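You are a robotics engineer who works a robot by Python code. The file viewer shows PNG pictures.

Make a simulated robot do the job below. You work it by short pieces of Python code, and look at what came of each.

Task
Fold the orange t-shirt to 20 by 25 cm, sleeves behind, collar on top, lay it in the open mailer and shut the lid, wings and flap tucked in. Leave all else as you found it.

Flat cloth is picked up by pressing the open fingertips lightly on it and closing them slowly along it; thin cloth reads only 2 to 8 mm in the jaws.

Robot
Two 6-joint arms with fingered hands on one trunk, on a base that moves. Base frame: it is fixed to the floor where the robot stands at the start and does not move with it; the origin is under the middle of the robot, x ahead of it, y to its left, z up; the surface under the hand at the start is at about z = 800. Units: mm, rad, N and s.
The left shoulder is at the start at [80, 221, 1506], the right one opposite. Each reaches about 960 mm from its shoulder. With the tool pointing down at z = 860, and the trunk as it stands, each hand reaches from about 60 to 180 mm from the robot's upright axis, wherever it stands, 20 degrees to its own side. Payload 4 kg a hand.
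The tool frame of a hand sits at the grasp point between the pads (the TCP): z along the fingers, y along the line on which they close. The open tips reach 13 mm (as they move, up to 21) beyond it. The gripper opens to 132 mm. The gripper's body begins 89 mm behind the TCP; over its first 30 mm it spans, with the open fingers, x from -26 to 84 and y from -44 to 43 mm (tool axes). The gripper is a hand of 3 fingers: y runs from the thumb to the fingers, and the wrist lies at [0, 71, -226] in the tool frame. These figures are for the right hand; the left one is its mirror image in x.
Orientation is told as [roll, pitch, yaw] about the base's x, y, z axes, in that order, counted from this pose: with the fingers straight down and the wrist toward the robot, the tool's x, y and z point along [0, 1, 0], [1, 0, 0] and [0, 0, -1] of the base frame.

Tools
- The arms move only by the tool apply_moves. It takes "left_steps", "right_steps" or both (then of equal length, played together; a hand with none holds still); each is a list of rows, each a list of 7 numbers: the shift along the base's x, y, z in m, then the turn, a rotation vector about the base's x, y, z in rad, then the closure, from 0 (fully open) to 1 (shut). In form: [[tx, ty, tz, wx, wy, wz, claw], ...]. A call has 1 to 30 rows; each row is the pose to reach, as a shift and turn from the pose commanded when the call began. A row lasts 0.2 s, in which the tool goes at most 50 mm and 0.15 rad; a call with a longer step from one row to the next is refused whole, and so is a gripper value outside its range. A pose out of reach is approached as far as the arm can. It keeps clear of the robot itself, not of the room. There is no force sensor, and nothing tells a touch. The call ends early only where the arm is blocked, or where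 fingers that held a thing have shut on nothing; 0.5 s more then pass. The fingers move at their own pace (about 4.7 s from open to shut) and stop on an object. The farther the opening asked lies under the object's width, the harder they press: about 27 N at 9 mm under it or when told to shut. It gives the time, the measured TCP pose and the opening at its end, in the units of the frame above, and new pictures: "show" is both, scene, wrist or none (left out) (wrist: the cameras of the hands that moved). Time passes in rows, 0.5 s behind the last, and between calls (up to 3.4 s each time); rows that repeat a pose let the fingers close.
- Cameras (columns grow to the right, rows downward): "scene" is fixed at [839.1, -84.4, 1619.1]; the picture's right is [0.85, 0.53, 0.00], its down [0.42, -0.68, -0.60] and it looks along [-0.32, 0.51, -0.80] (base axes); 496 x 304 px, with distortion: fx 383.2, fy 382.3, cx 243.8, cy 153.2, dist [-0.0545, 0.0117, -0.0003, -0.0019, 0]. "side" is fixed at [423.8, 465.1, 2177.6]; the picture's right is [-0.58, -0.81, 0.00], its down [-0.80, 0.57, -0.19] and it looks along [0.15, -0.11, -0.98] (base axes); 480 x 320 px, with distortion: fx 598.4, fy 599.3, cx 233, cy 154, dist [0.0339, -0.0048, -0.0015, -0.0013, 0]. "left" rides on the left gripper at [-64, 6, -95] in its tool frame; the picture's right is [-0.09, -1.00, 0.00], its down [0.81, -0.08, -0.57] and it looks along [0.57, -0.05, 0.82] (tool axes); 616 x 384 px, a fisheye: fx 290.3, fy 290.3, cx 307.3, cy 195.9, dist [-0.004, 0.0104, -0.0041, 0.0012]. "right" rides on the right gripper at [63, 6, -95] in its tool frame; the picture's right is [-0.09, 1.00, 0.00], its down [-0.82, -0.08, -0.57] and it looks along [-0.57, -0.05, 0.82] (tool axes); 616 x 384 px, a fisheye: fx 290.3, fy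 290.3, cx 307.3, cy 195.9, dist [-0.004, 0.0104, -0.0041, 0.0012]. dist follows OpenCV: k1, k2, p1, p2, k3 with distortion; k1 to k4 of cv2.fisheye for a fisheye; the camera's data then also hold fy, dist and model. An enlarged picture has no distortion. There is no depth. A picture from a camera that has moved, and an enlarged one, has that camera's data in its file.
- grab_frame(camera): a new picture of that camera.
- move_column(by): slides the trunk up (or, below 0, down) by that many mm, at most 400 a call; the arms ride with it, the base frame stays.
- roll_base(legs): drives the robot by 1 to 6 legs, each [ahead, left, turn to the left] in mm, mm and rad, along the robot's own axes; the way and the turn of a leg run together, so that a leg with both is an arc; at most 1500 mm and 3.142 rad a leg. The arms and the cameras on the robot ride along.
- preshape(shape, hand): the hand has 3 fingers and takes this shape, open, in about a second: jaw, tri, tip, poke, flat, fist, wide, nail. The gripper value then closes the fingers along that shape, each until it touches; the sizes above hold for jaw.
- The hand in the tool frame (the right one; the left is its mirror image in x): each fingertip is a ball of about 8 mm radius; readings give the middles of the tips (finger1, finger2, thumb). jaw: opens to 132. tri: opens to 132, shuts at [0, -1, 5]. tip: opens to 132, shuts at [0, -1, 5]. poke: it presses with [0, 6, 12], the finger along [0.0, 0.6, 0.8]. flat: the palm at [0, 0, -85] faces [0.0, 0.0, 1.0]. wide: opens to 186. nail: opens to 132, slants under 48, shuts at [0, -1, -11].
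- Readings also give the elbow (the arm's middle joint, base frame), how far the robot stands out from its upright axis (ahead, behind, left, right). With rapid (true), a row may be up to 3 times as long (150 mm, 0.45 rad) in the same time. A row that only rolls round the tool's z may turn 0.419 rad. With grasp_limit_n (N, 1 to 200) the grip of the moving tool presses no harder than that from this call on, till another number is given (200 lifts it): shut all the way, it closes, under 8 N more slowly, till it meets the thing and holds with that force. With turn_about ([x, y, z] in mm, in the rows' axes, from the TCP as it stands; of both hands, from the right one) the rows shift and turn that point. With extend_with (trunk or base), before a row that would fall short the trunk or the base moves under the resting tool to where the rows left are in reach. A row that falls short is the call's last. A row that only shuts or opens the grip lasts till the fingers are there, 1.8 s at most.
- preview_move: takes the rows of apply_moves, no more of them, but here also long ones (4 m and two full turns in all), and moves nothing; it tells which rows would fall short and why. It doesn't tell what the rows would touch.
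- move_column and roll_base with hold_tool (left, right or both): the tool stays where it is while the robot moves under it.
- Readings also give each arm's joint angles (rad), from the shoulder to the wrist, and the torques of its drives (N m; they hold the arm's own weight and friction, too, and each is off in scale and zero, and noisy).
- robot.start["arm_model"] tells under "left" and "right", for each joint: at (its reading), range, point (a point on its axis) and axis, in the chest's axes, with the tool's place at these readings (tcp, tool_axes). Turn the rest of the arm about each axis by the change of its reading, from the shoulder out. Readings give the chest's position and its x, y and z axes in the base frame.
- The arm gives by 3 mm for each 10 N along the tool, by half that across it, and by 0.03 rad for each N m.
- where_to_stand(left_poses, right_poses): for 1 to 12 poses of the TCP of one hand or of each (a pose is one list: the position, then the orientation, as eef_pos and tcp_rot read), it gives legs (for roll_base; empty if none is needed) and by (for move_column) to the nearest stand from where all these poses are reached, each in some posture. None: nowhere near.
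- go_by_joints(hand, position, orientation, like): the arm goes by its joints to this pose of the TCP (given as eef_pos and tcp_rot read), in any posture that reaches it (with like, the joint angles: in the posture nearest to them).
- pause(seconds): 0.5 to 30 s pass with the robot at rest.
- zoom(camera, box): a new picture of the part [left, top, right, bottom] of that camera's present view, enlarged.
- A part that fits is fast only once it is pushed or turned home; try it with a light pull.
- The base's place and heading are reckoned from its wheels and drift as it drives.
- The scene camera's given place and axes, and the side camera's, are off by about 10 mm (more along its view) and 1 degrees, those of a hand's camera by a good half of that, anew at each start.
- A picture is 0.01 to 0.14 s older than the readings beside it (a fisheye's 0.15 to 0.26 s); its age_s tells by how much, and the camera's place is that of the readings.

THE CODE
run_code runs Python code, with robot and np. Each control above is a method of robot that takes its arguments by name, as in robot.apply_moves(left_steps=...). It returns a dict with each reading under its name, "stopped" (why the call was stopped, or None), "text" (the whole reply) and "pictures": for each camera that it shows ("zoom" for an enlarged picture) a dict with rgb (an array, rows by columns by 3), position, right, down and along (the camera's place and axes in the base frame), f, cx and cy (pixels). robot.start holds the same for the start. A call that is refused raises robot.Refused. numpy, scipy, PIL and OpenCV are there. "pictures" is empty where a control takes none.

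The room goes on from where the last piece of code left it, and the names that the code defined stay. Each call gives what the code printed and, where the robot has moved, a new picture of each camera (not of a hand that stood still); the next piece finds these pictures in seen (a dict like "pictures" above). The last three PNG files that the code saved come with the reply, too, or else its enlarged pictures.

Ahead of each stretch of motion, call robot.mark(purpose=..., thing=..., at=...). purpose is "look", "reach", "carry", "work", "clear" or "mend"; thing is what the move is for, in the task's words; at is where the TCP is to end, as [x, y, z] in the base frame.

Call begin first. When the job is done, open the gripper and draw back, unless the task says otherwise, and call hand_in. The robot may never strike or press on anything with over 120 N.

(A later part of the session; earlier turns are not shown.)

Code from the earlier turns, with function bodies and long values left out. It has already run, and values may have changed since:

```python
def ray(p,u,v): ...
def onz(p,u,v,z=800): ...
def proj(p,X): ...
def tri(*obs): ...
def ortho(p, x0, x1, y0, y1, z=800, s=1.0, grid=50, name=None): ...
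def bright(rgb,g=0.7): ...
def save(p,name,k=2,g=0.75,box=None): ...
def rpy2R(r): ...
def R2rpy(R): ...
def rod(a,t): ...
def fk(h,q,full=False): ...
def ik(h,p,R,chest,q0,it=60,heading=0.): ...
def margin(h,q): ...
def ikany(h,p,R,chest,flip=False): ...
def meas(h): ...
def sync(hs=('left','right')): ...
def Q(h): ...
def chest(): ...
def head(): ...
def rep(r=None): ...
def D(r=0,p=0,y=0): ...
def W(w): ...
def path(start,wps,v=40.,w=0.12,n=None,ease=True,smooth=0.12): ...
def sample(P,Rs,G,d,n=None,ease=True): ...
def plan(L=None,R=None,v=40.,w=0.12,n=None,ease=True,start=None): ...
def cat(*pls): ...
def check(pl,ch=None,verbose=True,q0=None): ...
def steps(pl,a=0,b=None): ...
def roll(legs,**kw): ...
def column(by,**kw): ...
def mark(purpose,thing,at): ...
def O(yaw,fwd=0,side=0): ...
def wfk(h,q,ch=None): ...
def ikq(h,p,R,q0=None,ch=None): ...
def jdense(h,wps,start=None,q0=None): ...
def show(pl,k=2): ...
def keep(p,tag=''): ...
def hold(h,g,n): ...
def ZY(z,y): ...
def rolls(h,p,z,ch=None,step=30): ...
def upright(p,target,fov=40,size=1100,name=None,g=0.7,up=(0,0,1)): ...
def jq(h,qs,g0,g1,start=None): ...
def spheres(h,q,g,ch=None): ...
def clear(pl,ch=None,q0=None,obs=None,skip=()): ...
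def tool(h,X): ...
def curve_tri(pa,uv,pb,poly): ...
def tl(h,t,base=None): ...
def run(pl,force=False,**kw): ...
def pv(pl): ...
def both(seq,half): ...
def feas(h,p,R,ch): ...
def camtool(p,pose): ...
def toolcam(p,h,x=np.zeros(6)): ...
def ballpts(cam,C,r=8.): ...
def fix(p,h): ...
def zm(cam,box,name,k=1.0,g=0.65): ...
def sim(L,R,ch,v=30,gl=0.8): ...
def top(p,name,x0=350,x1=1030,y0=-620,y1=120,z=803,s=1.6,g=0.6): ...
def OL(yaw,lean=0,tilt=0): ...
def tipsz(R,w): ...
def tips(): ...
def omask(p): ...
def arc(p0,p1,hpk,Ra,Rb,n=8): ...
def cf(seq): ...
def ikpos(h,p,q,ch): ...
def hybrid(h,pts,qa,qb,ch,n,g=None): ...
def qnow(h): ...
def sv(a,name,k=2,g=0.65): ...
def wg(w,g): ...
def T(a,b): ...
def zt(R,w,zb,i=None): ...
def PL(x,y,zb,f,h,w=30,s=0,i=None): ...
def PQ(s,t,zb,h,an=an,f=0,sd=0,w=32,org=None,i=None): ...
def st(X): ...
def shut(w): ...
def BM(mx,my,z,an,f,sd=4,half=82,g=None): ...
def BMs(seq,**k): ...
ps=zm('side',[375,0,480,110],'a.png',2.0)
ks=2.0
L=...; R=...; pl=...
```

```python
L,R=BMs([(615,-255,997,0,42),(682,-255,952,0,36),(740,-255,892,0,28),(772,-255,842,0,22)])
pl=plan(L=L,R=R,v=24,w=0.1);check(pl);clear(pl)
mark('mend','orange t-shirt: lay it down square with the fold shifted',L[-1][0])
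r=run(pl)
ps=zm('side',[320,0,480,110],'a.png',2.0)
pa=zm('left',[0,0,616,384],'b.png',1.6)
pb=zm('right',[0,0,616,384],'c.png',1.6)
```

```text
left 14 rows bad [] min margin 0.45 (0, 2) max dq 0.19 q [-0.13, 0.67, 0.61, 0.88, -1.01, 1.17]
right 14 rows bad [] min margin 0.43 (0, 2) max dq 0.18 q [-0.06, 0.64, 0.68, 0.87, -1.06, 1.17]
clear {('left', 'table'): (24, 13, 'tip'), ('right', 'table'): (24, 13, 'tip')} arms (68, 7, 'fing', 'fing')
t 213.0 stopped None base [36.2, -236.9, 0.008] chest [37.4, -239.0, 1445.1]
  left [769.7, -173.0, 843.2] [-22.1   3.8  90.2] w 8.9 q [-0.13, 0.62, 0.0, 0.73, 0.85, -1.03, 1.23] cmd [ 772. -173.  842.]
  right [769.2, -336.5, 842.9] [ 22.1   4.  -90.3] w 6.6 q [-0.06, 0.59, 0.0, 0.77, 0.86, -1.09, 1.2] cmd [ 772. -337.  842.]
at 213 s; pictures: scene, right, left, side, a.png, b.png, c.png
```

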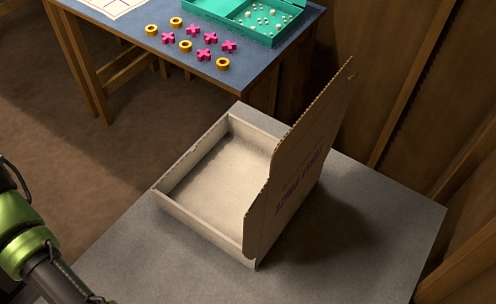

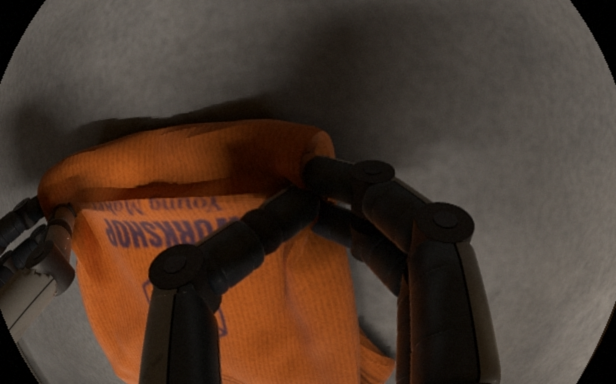

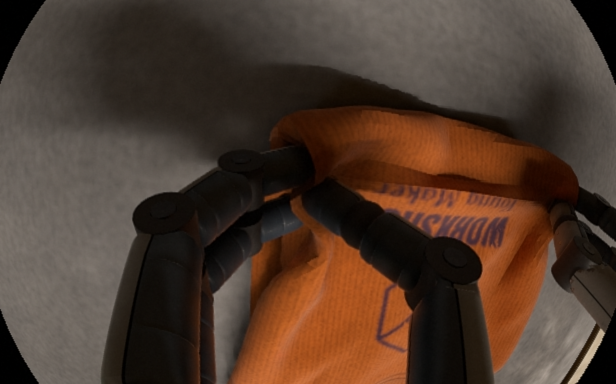

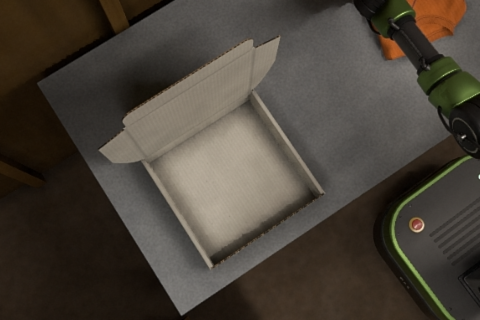

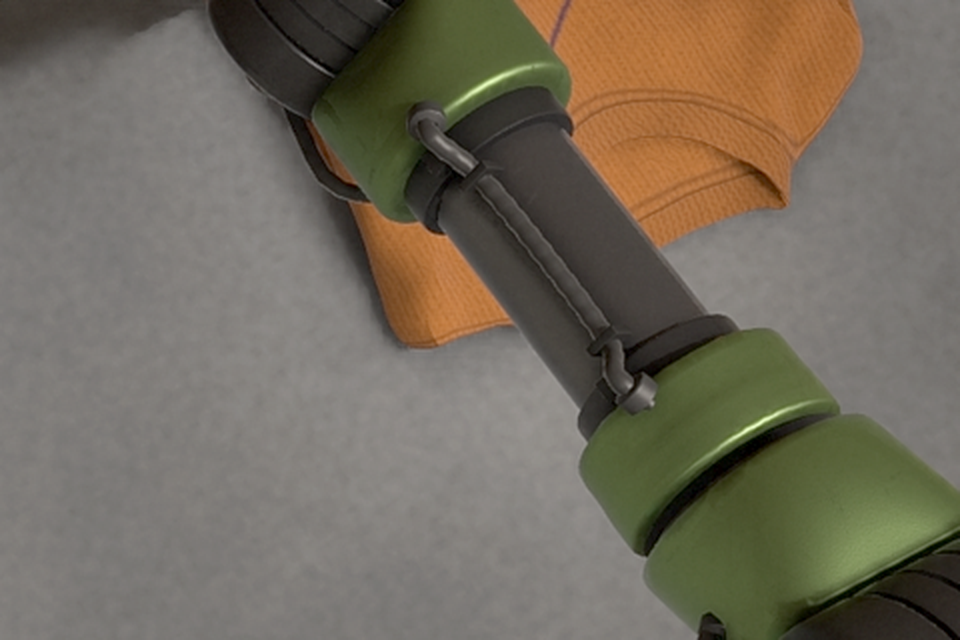

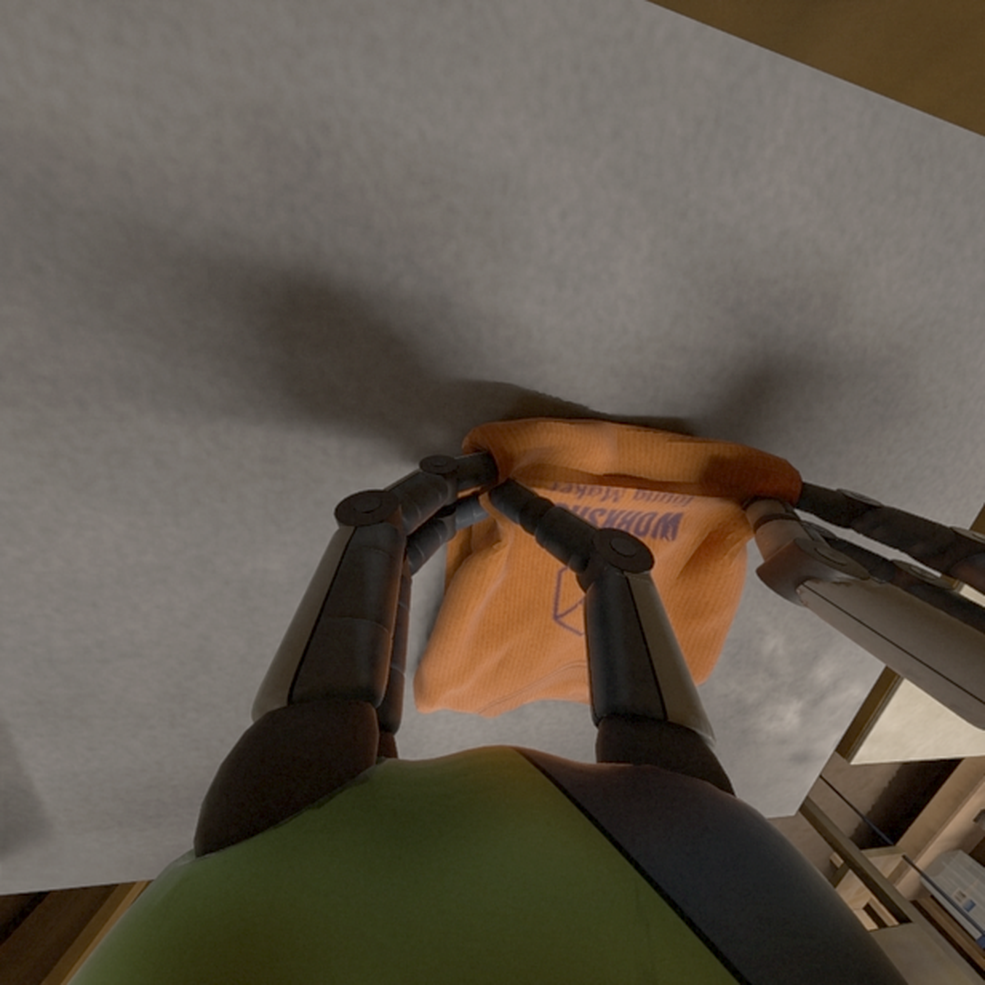

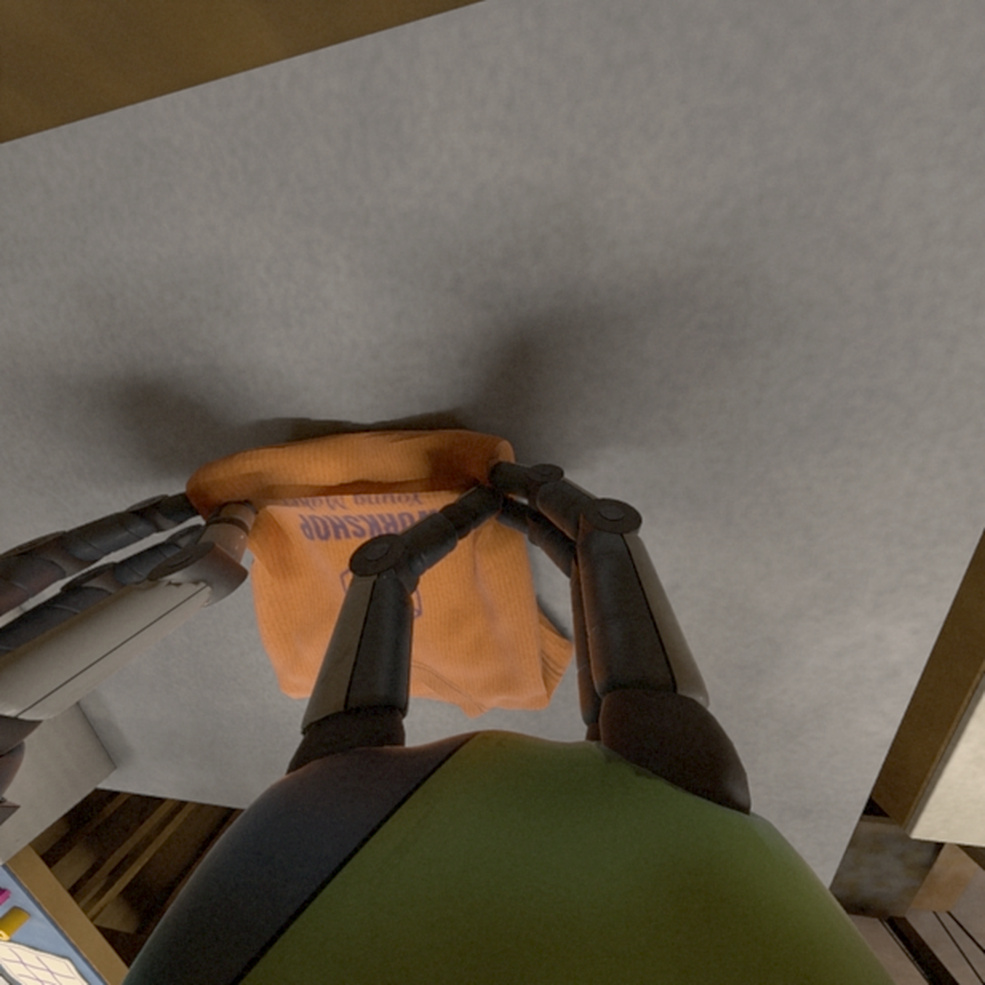

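```python
zb=zm('right',[300,260,440,384],'a.png',1.4,0.55)
top(pa,'b.png',480,850,-440,-80,812,2.2);top(pb,'c.png',480,850,-440,-80,812,2.2)
ks=2.0
for nm,(uu,vv) in dict(shL=(410,348),tipR=(785,207),shR=(862,45),backc=(700,232),frontc=(670,136)).items():
    print(nm,np.round(onz(ps,uu/ks,vv/ks,810)-[7,6,0],0))
```

```text
shL [ 602. -128.  810.]
tipR [ 559. -293.  810.]
shR [ 596. -365.  810.]
backc [ 571. -257.  810.]
frontc [ 611. -274.  810.]
at 213 s; pictures: a.png, b.png, c.png
```

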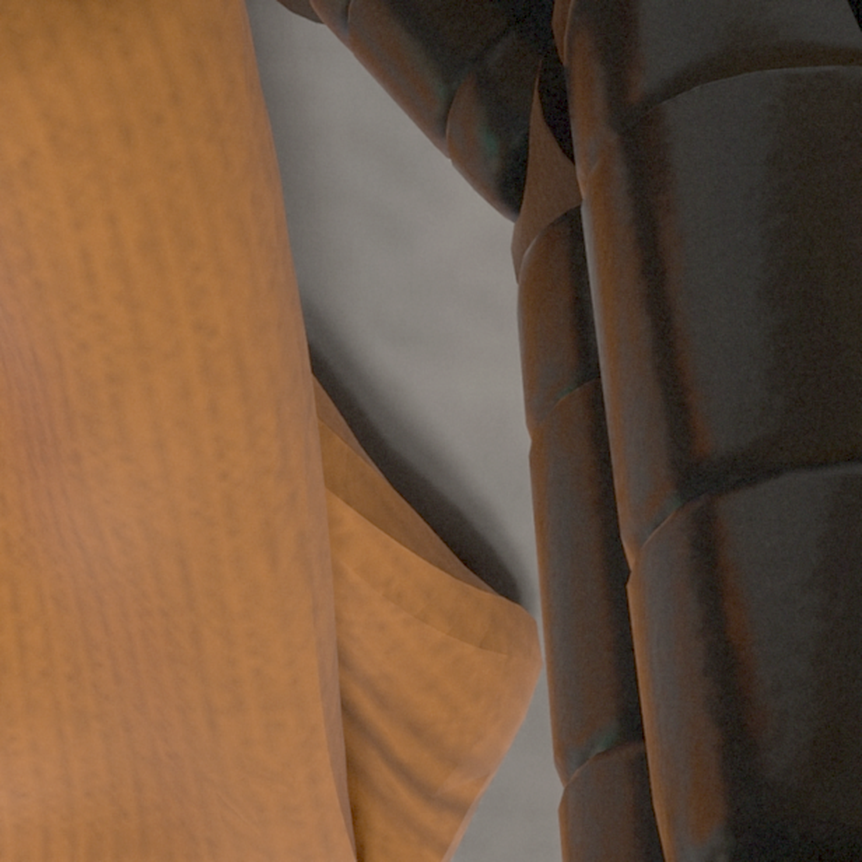

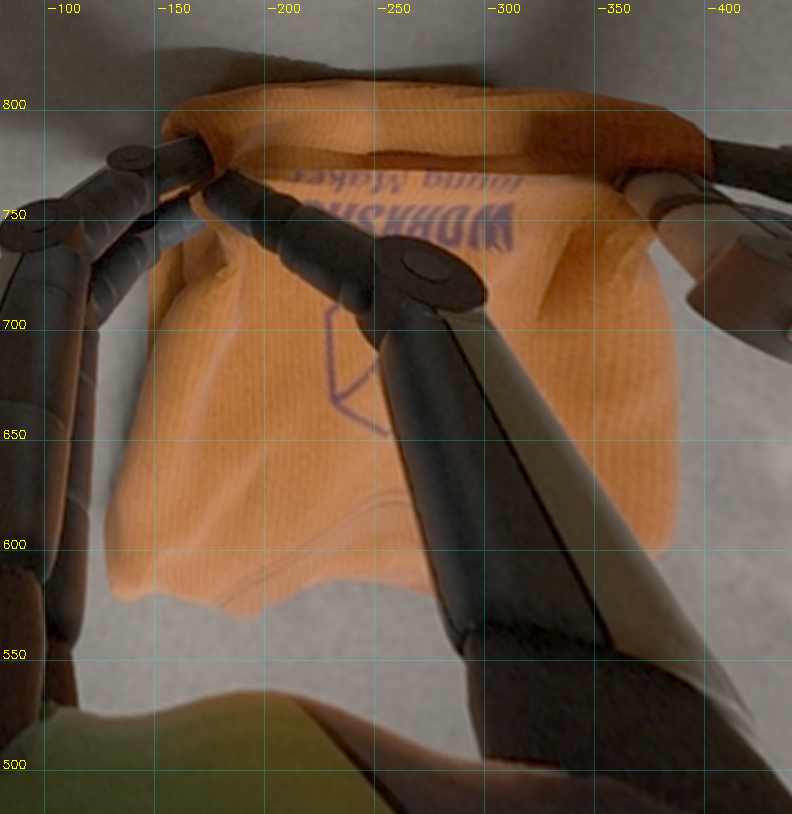

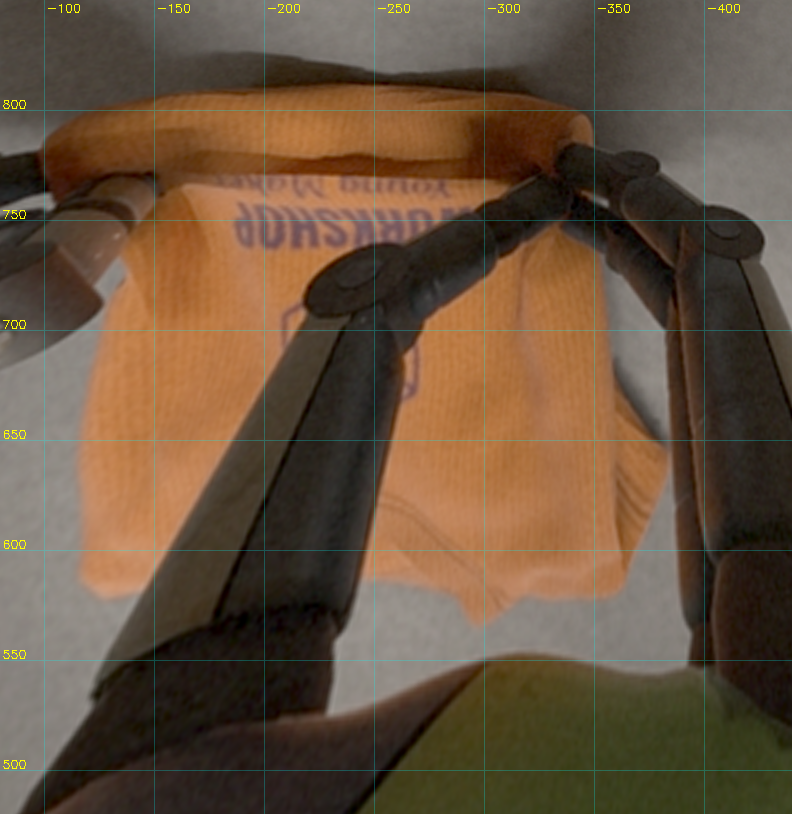

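```python
g=W(34)
L,R=BMs([(772,-255,836,0,20)],half=94,g=g)
p1=plan(L=L,R=R,n=6,ease=False)
L2,R2=BMs([(762,-255,872,0,20)],half=104,g=g)
L3,R3=BMs([(680,-250,965,0,22)],half=135,g=g)
p2_=plan(L=L2+L3,R=R2+R3,v=30,start=p1)
pl=cat(p1,p2_);check(pl);clear(pl)
mark('clear','orange t-shirt: let go',L3[-1][0])
r=run(pl)
ps=zm('side',[340,0,480,100],'a.png',2.0)
pa=zm('left',[0,0,616,384],'b.png',1.6)
pb=zm('right',[0,0,616,384],'c.png',1.6)
```

```text
left 14 rows bad [] min margin 0.52 (5, 2) max dq 0.20 q [-0.03, 0.3, 1.59, 0.76, -1.49, 1.56]
right 14 rows bad [] min margin 0.49 (13, 4) max dq 0.18 q [0.03, 0.29, 1.6, 0.77, -1.52, 1.53]
clear {('left', 'table'): (17, 5, 'tip'), ('left', 'lid'): (110, 10, 'wrist'), ('right', 'table'): (17, 5, 'tip')} arms (70, 0, 'fing', 'fing')
t 216.4 stopped None base [36.2, -236.9, 0.008] chest [36.4, -239.0, 1445.0]
  left [677.6, -115.1, 967.0] [-22.1   4.   90.1] w 32.7 q [-0.03, 0.29, 0.0, 1.62, 0.75, -1.5, 1.57] cmd [ 680. -115.  965.]
  right [676.9, -384.6, 966.3] [ 22.1   4.1 -89.8] w 33.0 q [0.03, 0.28, 0.0, 1.62, 0.78, -1.53, 1.53] cmd [ 680. -385.  965.]
at 216 s; pictures: scene, right, left, side, a.png, b.png, c.png
```

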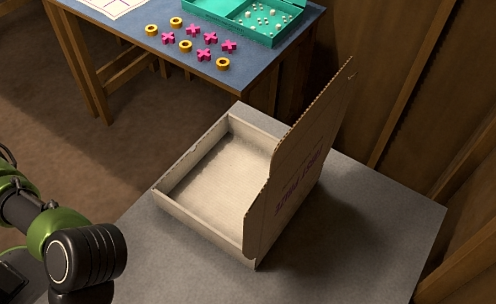

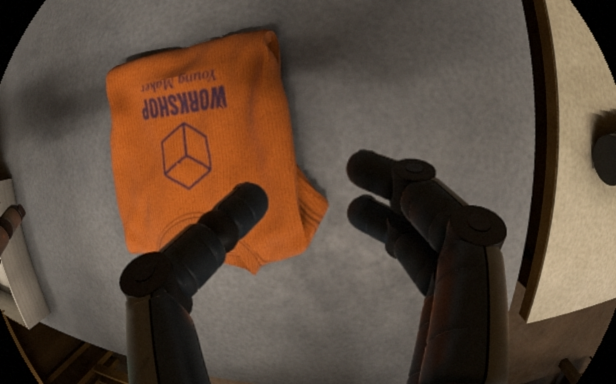

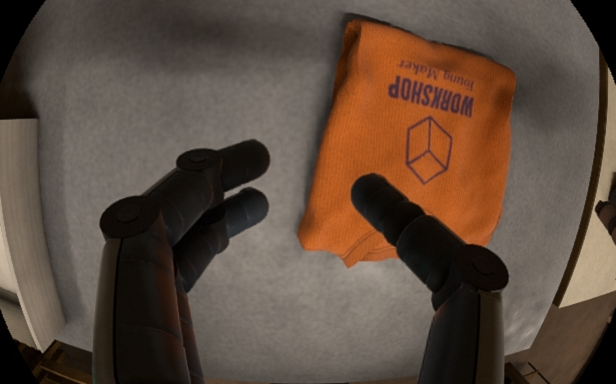

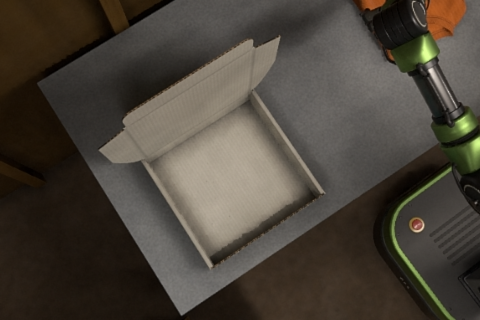

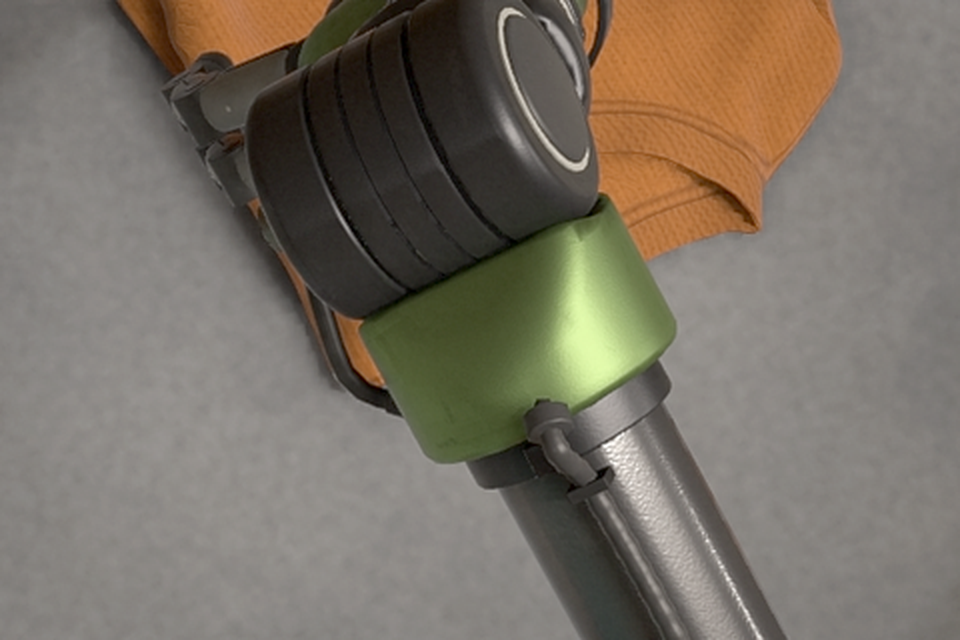

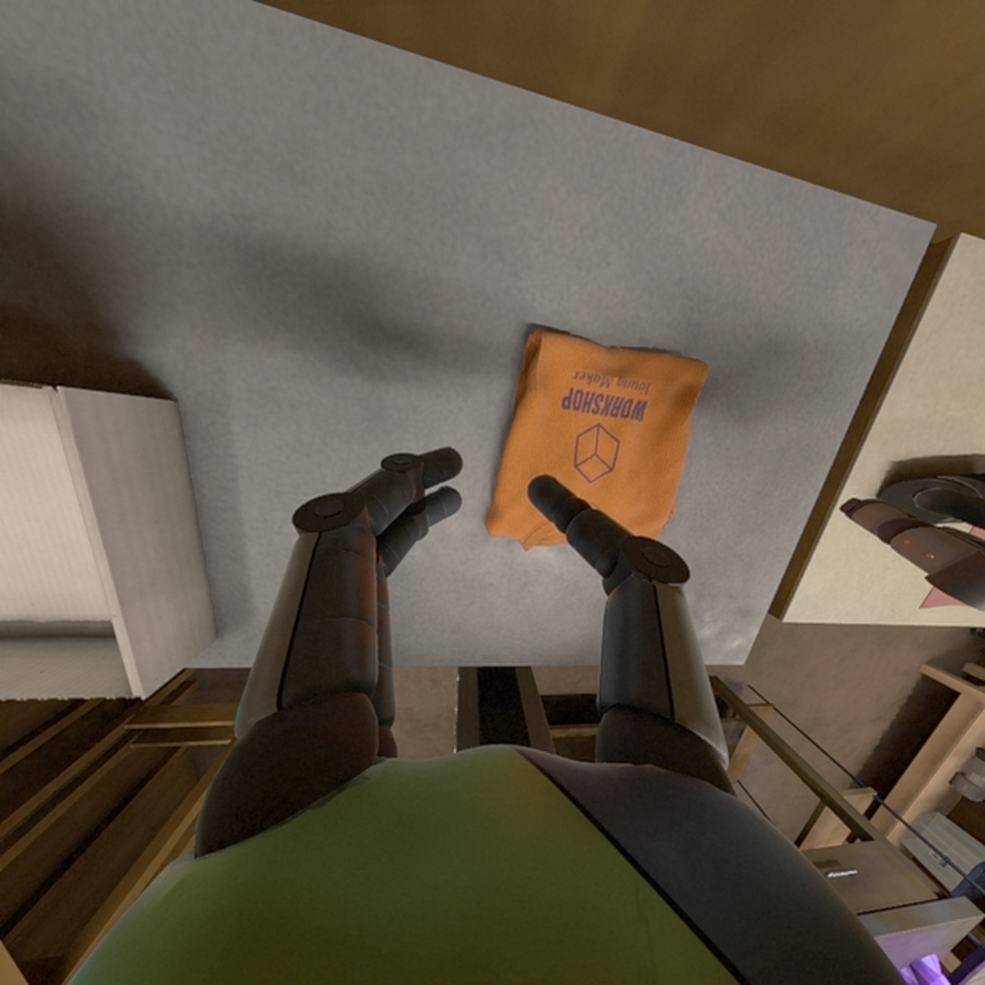

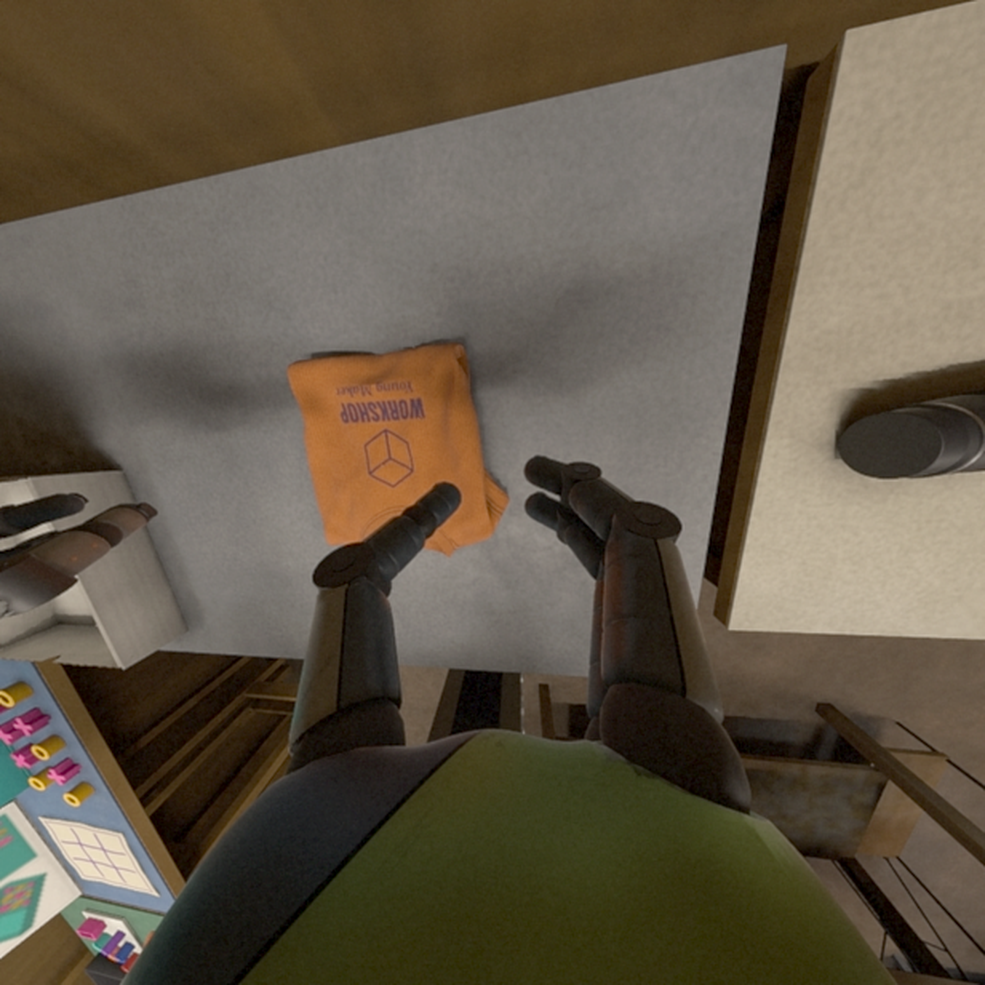

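```python
za=zm('left',[280,0,540,290],'b.png',1.6,0.55)
zb=zm('right',[90,10,350,290],'c.png',1.6,0.55)
zc=zm('right',[270,150,350,270],'a.png',1.4,0.55)
```

```text
at 216 s; pictures: b.png, c.png, a.png
```

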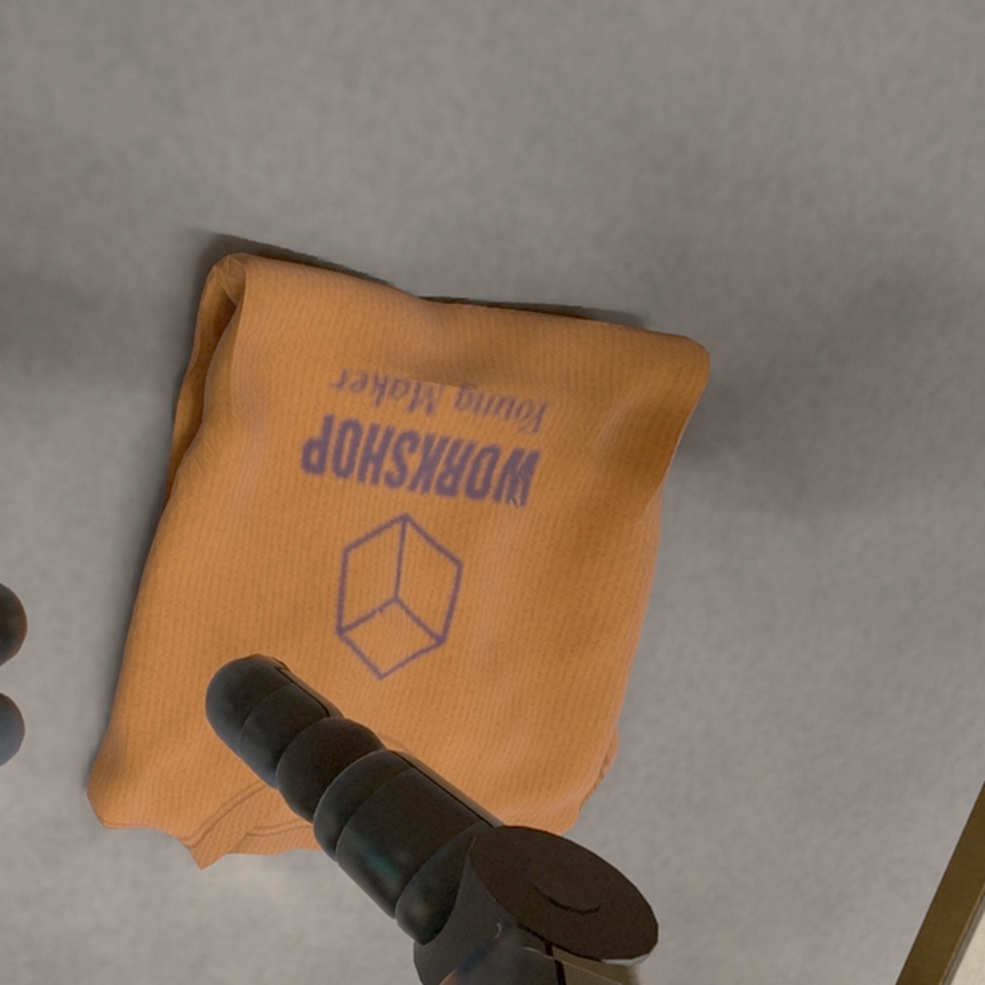

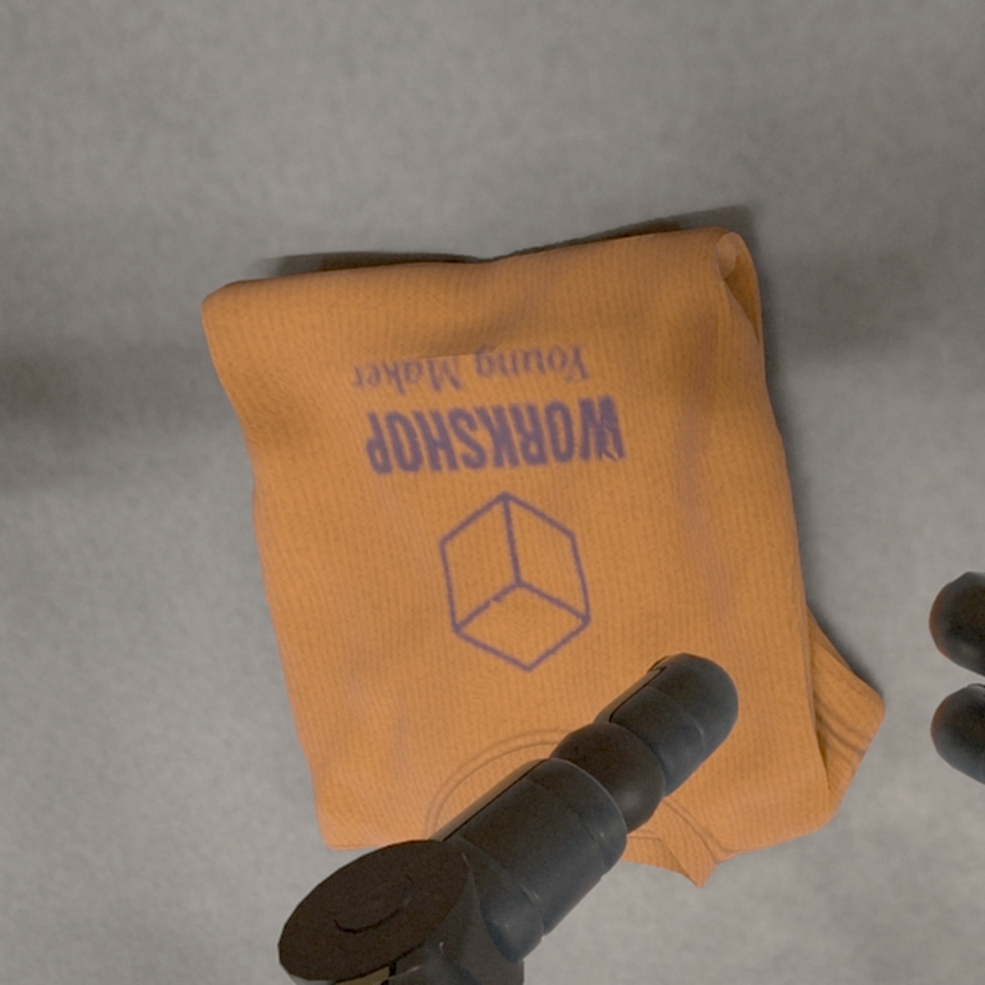

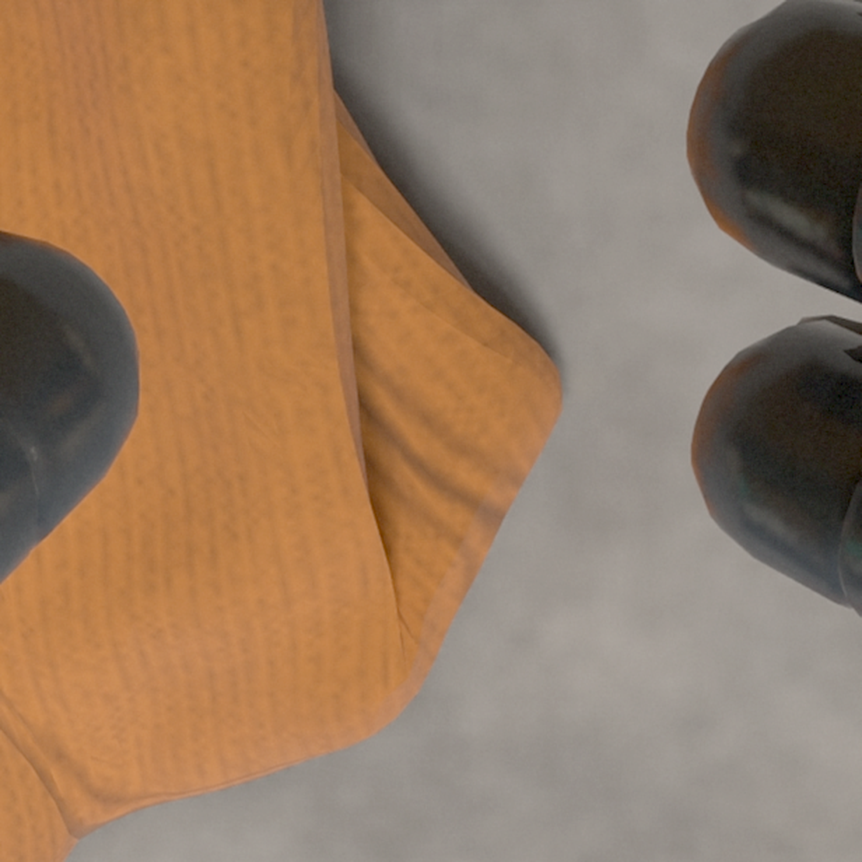

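```python
k=1.6
def T2(p,q,a,b,k=1.6): 
    X,e=tri((p,a[0]/k,a[1]/k),(q,b[0]/k,b[1]/k));return np.round(X,1).tolist(),e
for nm,a,b in (('foldL',(232,255),(207,297)),('foldR',(705,350),(728,231)),('apex',(405,515),(505,494)),('cubeB',(382,678),(529,670)),('P',(305,468),(372,470)),('W',(528,505),(623,457)),('shL',(103,825),(330,847)),('shR',(566,832),(820,828)),('dip',(425,298),(488,262))):
    print(nm,T2(za,zb,a,b))
for (uu,vv) in ((203,868),(103,825),(88,790),(120,660),(168,490),(180,390),(205,290)): print('L',[np.round(onz(za,uu/k,vv/k,z)[:2]).tolist() for z in (806,820)])
for (uu,vv) in ((700,886),(820,828),(885,708),(808,605),(795,520),(768,400),(755,270)): print('R',[np.round(onz(zb,uu/k,vv/k,z)[:2]).tolist() for z in (806,820)])
top(za,'b.png',520,840,-420,-90,815,2.6);top(zb,'c.png',520,840,-420,-90,815,2.6)
```

```text
foldL ([806.6, -157.8, 832.0], [2.9, 2.9])
foldR ([801.9, -347.6, 831.6], [0.2, 0.2])
apex ([730.5, -247.3, 816.4], [1.5, 1.5])
cubeB ([662.6, -247.6, 822.0], [1.4, 1.4])
P ([743.3, -199.3, 822.2], [1.6, 1.6])
W ([739.0, -297.6, 820.5], [1.5, 1.5])
shL ([586.2, -133.9, 814.1], [1.0, 1.0])
shR ([592.3, -357.5, 819.3], [3.4, 3.4])
dip ([816.5, -247.4, 800.2], [1.9, 1.9])
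L [[564.0, -185.0], [571.0, -181.0]]
L [[584.0, -135.0], [590.0, -133.0]]
L [[600.0, -127.0], [606.0, -125.0]]
L [[661.0, -136.0], [663.0, -134.0]]
L [[733.0, -149.0], [732.0, -146.0]]
L [[771.0, -149.0], [768.0, -147.0]]
L [[808.0, -155.0], [802.0, -152.0]]
R [[557.0, -299.0], [565.0, -304.0]]
R [[583.0, -355.0], [589.0, -357.0]]
R [[634.0, -386.0], [637.0, -387.0]]
R [[677.0, -359.0], [679.0, -361.0]]
R [[710.0, -357.0], [710.0, -359.0]]
R [[754.0, -351.0], [752.0, -353.0]]
R [[798.0, -351.0], [793.0, -353.0]]
at 216 s; pictures: b.png, c.png
```

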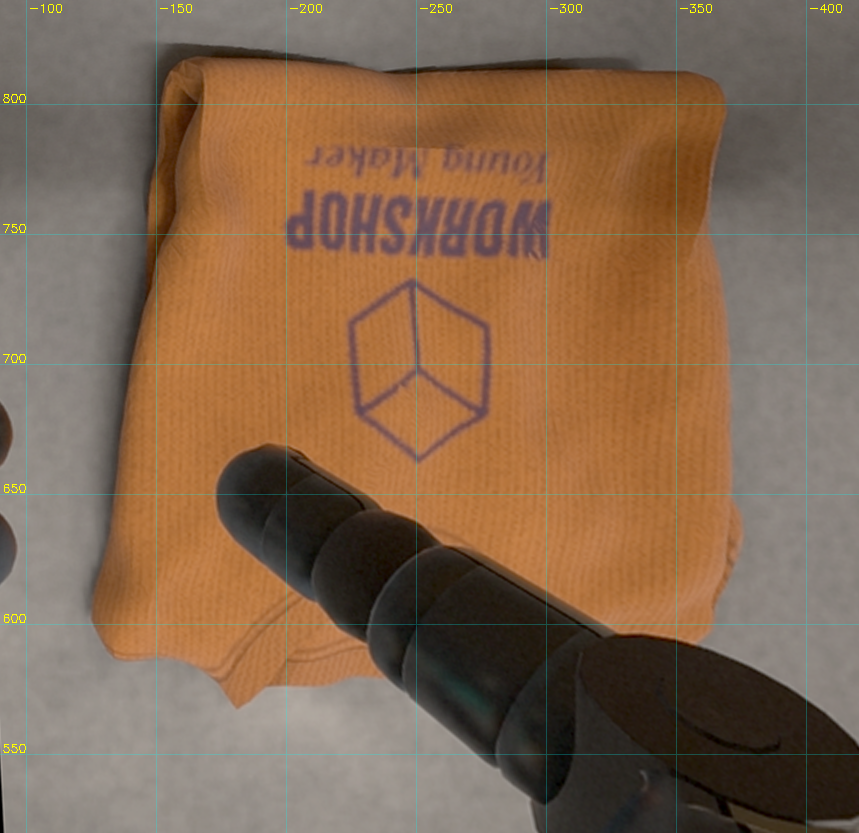

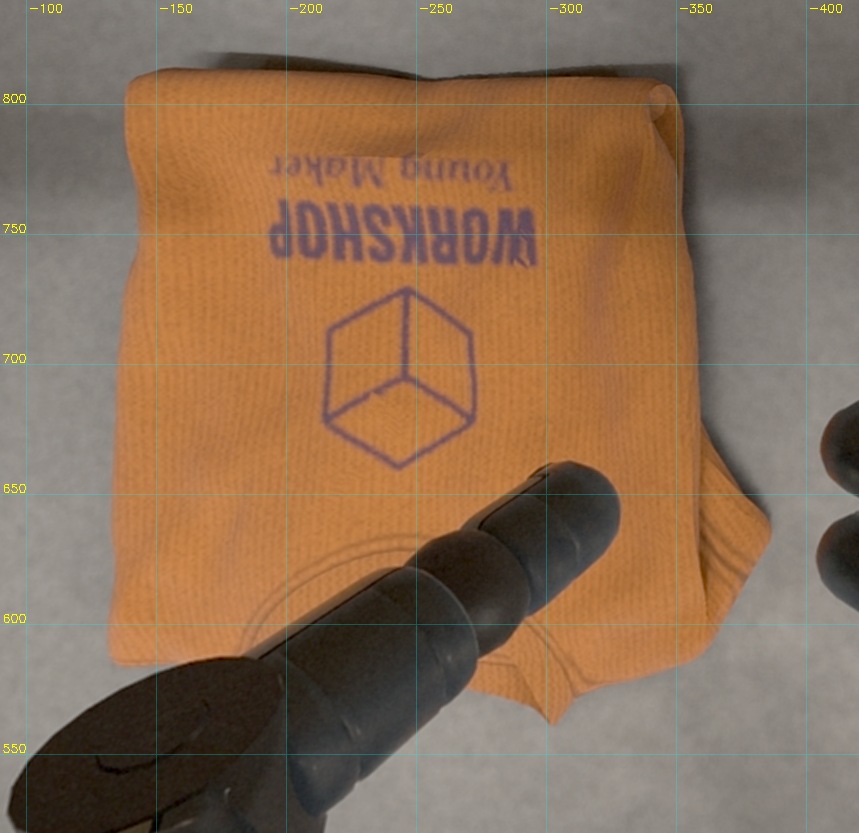

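```python
def TH(h,x,ythumb,zb,f=5,sd=-4,w=34):
    R=O(90,f,-sd) if h=='left' else O(-90,f,sd)
    t=R@np.array([0,-w/2-9,4])
    return ([x-t[0]+3,ythumb-t[1],zb+8-t[2]],R,W(w))
print(tipsz(O(90,5,4),34))
L=[TH('left',625,-104,850,10),TH('left',616,-106,812),TH('left',615,-110,801.5)]
R=[TH('right',640,-408,850,10),TH('right',633,-406,812),TH('right',632,-402,801.5)]
p1=plan(L=L,R=R,v=32)
L2=[TH('left',615,-120,801.5),TH('left',615,-160,801.5)]
R2=[TH('right',630,-372,801.5),TH('right',626,-338,801.5)]
p2_=plan(L=L2,R=R2,v=10,start=p1)
pl=cat(p1,p2_);check(pl);clear(pl);print(len(p1['left']),len(p2_['left']))
mark('mend','orange t-shirt: tuck the shoulders in to 20 cm',L2[-1][0])
r=run(pl);tips()
pa=zm('left',[0,0,616,384],'b.png',1.6)
pb=zm('right',[0,0,616,384],'c.png',1.6)
```

```text
[-12.3 -10.2 -13.8]
left 18 rows bad [] min margin 0.49 (4, 4) max dq 0.09 q [-0.13, 0.31, 1.21, 0.63, -1.39, 1.58]
right 18 rows bad [] min margin 0.46 (3, 4) max dq 0.10 q [-0.08, 0.33, 1.18, 0.63, -1.41, 1.55]
clear {('left', 'table'): (2, 17, 'tip'), ('left', 'lid'): (110, 6, 'wrist'), ('right', 'table'): (2, 17, 'tip')} arms (109, 17, 'fing', 'fing')
8 10
t 220.5 stopped None base [36.2, -236.9, 0.008] chest [36.0, -239.0, 1445.1]
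  left [614.7, -134.6, 817.4] [-5.3 -4.2 90.2] w 32.7 q [-0.13, 0.29, 0.0, 1.25, 0.62, -1.4, 1.6] cmd [ 617.7 -134.3  815.3]
  right [625.5, -363.7, 816.8] [  5.   -3.9 -90. ] w 33.7 q [-0.08, 0.31, 0.0, 1.21, 0.63, -1.42, 1.56] cmd [ 628.7 -363.7  815.3]
left [[-11.8, 24.5, 6.1], [11.8, 24.9, 5.1], [-0.2, -26.7, 4.1]] bottoms [806.2 805.1 803.4] tau [0.01, 13.63, 1.5, 7.2, 0.57, 0.0, -0.03]
right [[11.9, 24.8, 4.7], [-12.1, 24.9, 6.1], [-0.2, -26.4, 3.5]] bottoms [806.8 803.4 803.5] tau [-1.0, 14.81, 0.0, 7.42, 0.67, -0.1, 0.09]
at 221 s; pictures: scene, right, left, side, b.png, c.png
```

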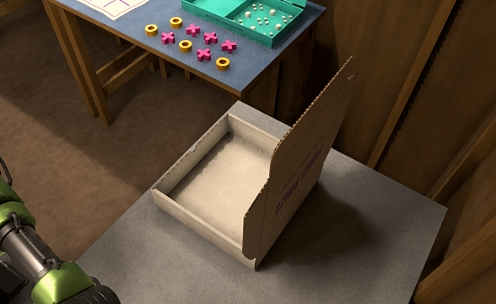

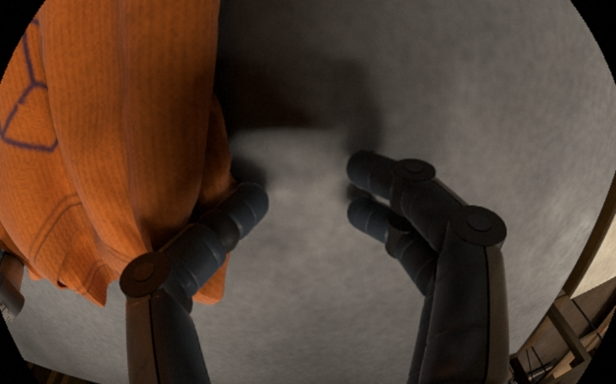

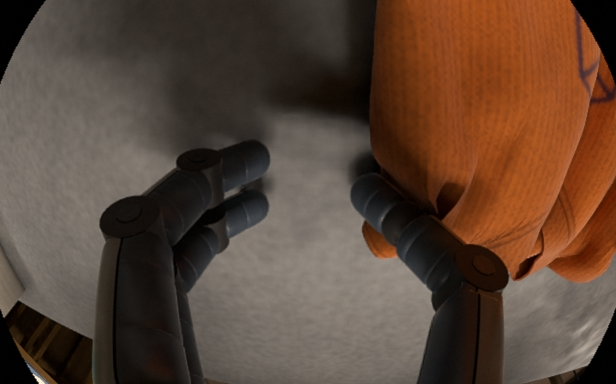

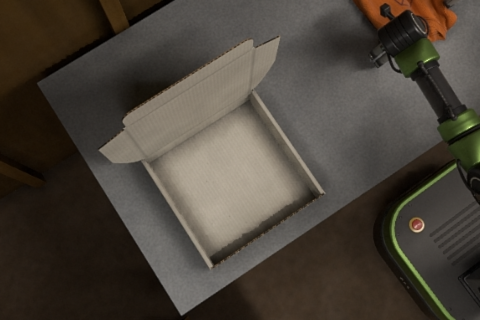

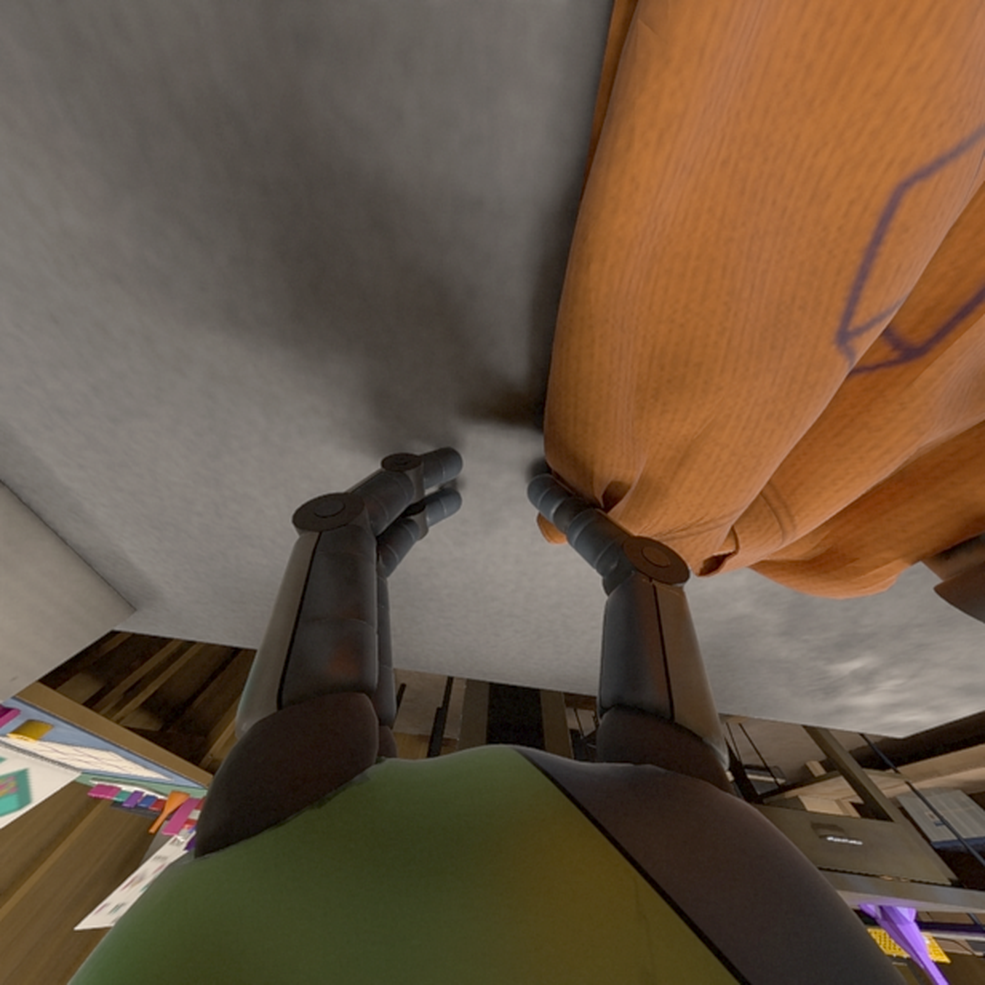

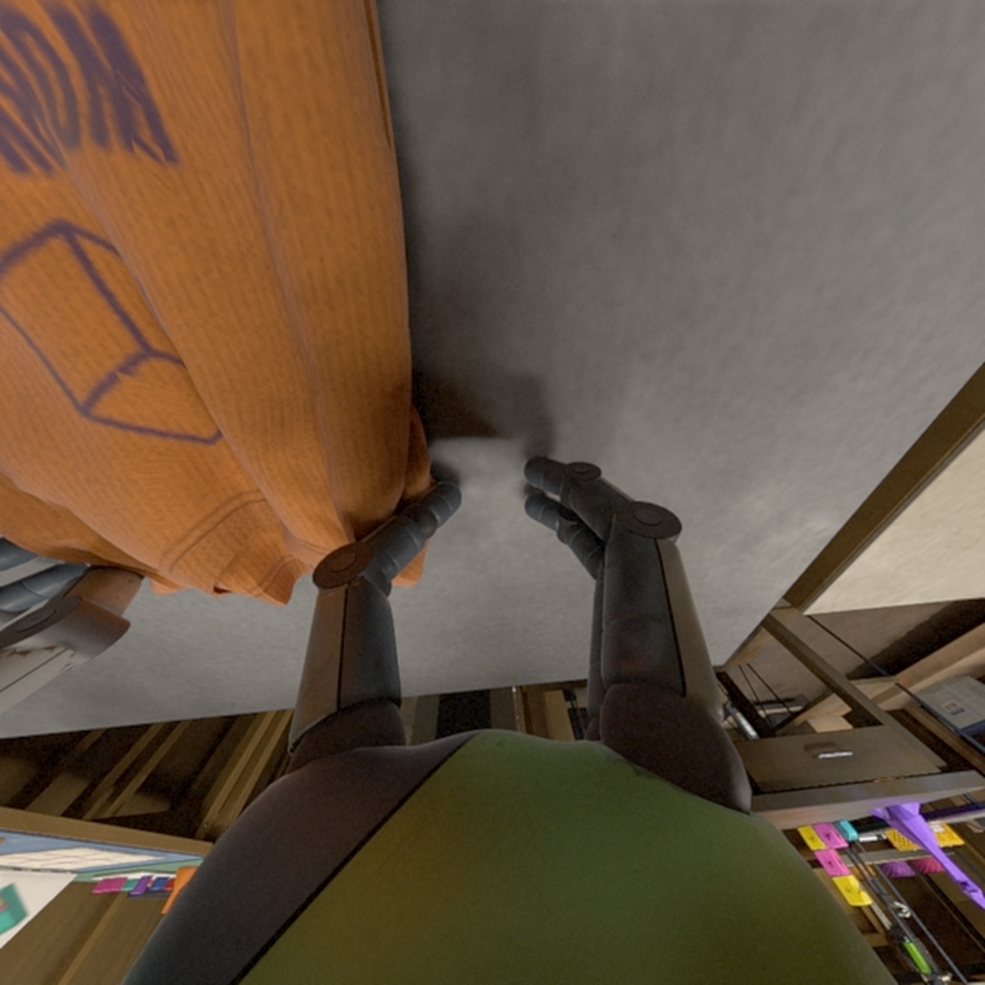

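```python
L=[TH('left',615,-140,812),TH('left',622,-128,850,8),TH('left',640,-150,915,12,0)]
R=[TH('right',626,-358,812),TH('right',630,-370,850,8),TH('right',640,-348,915,12,0)]
pl=plan(L=L,R=R,v=24);check(pl);clear(pl)
mark('clear','orange t-shirt: thumbs off the shoulders',L[-1][0])
r=run(pl)
za=zm('left',[250,0,560,330],'b.png',1.6,0.55)
zb=zm('right',[60,0,370,330],'c.png',1.6,0.55)
top(za,'a.png',520,840,-420,-90,815,2.6)
```

```text
left 8 rows bad [] min margin 0.44 (7, 4) max dq 0.08 q [-0.08, 0.29, 1.53, 0.68, -1.56, 1.65]
right 8 rows bad [] min margin 0.42 (7, 4) max dq 0.08 q [-0.03, 0.28, 1.55, 0.69, -1.59, 1.63]
clear {('left', 'table'): (5, 0, 'tip'), ('right', 'table'): (5, 0, 'tip')} arms (122, 0, 'fing', 'fing')
t 222.9 stopped None base [36.2, -236.9, 0.008] chest [36.2, -238.9, 1445.0]
  left [639.0, -124.1, 929.3] [-12.1  -0.1  90. ] w 33.7 q [-0.08, 0.28, 0.0, 1.57, 0.68, -1.57, 1.67] cmd [ 642.2 -124.   926.9]
  right [638.9, -373.5, 927.9] [ 12.1  -0.1 -90.1] w 33.7 q [-0.03, 0.27, 0.0, 1.58, 0.69, -1.6, 1.64] cmd [ 642.2 -374.   926.9]
at 223 s; pictures: scene, right, left, side, b.png, c.png, a.png
```

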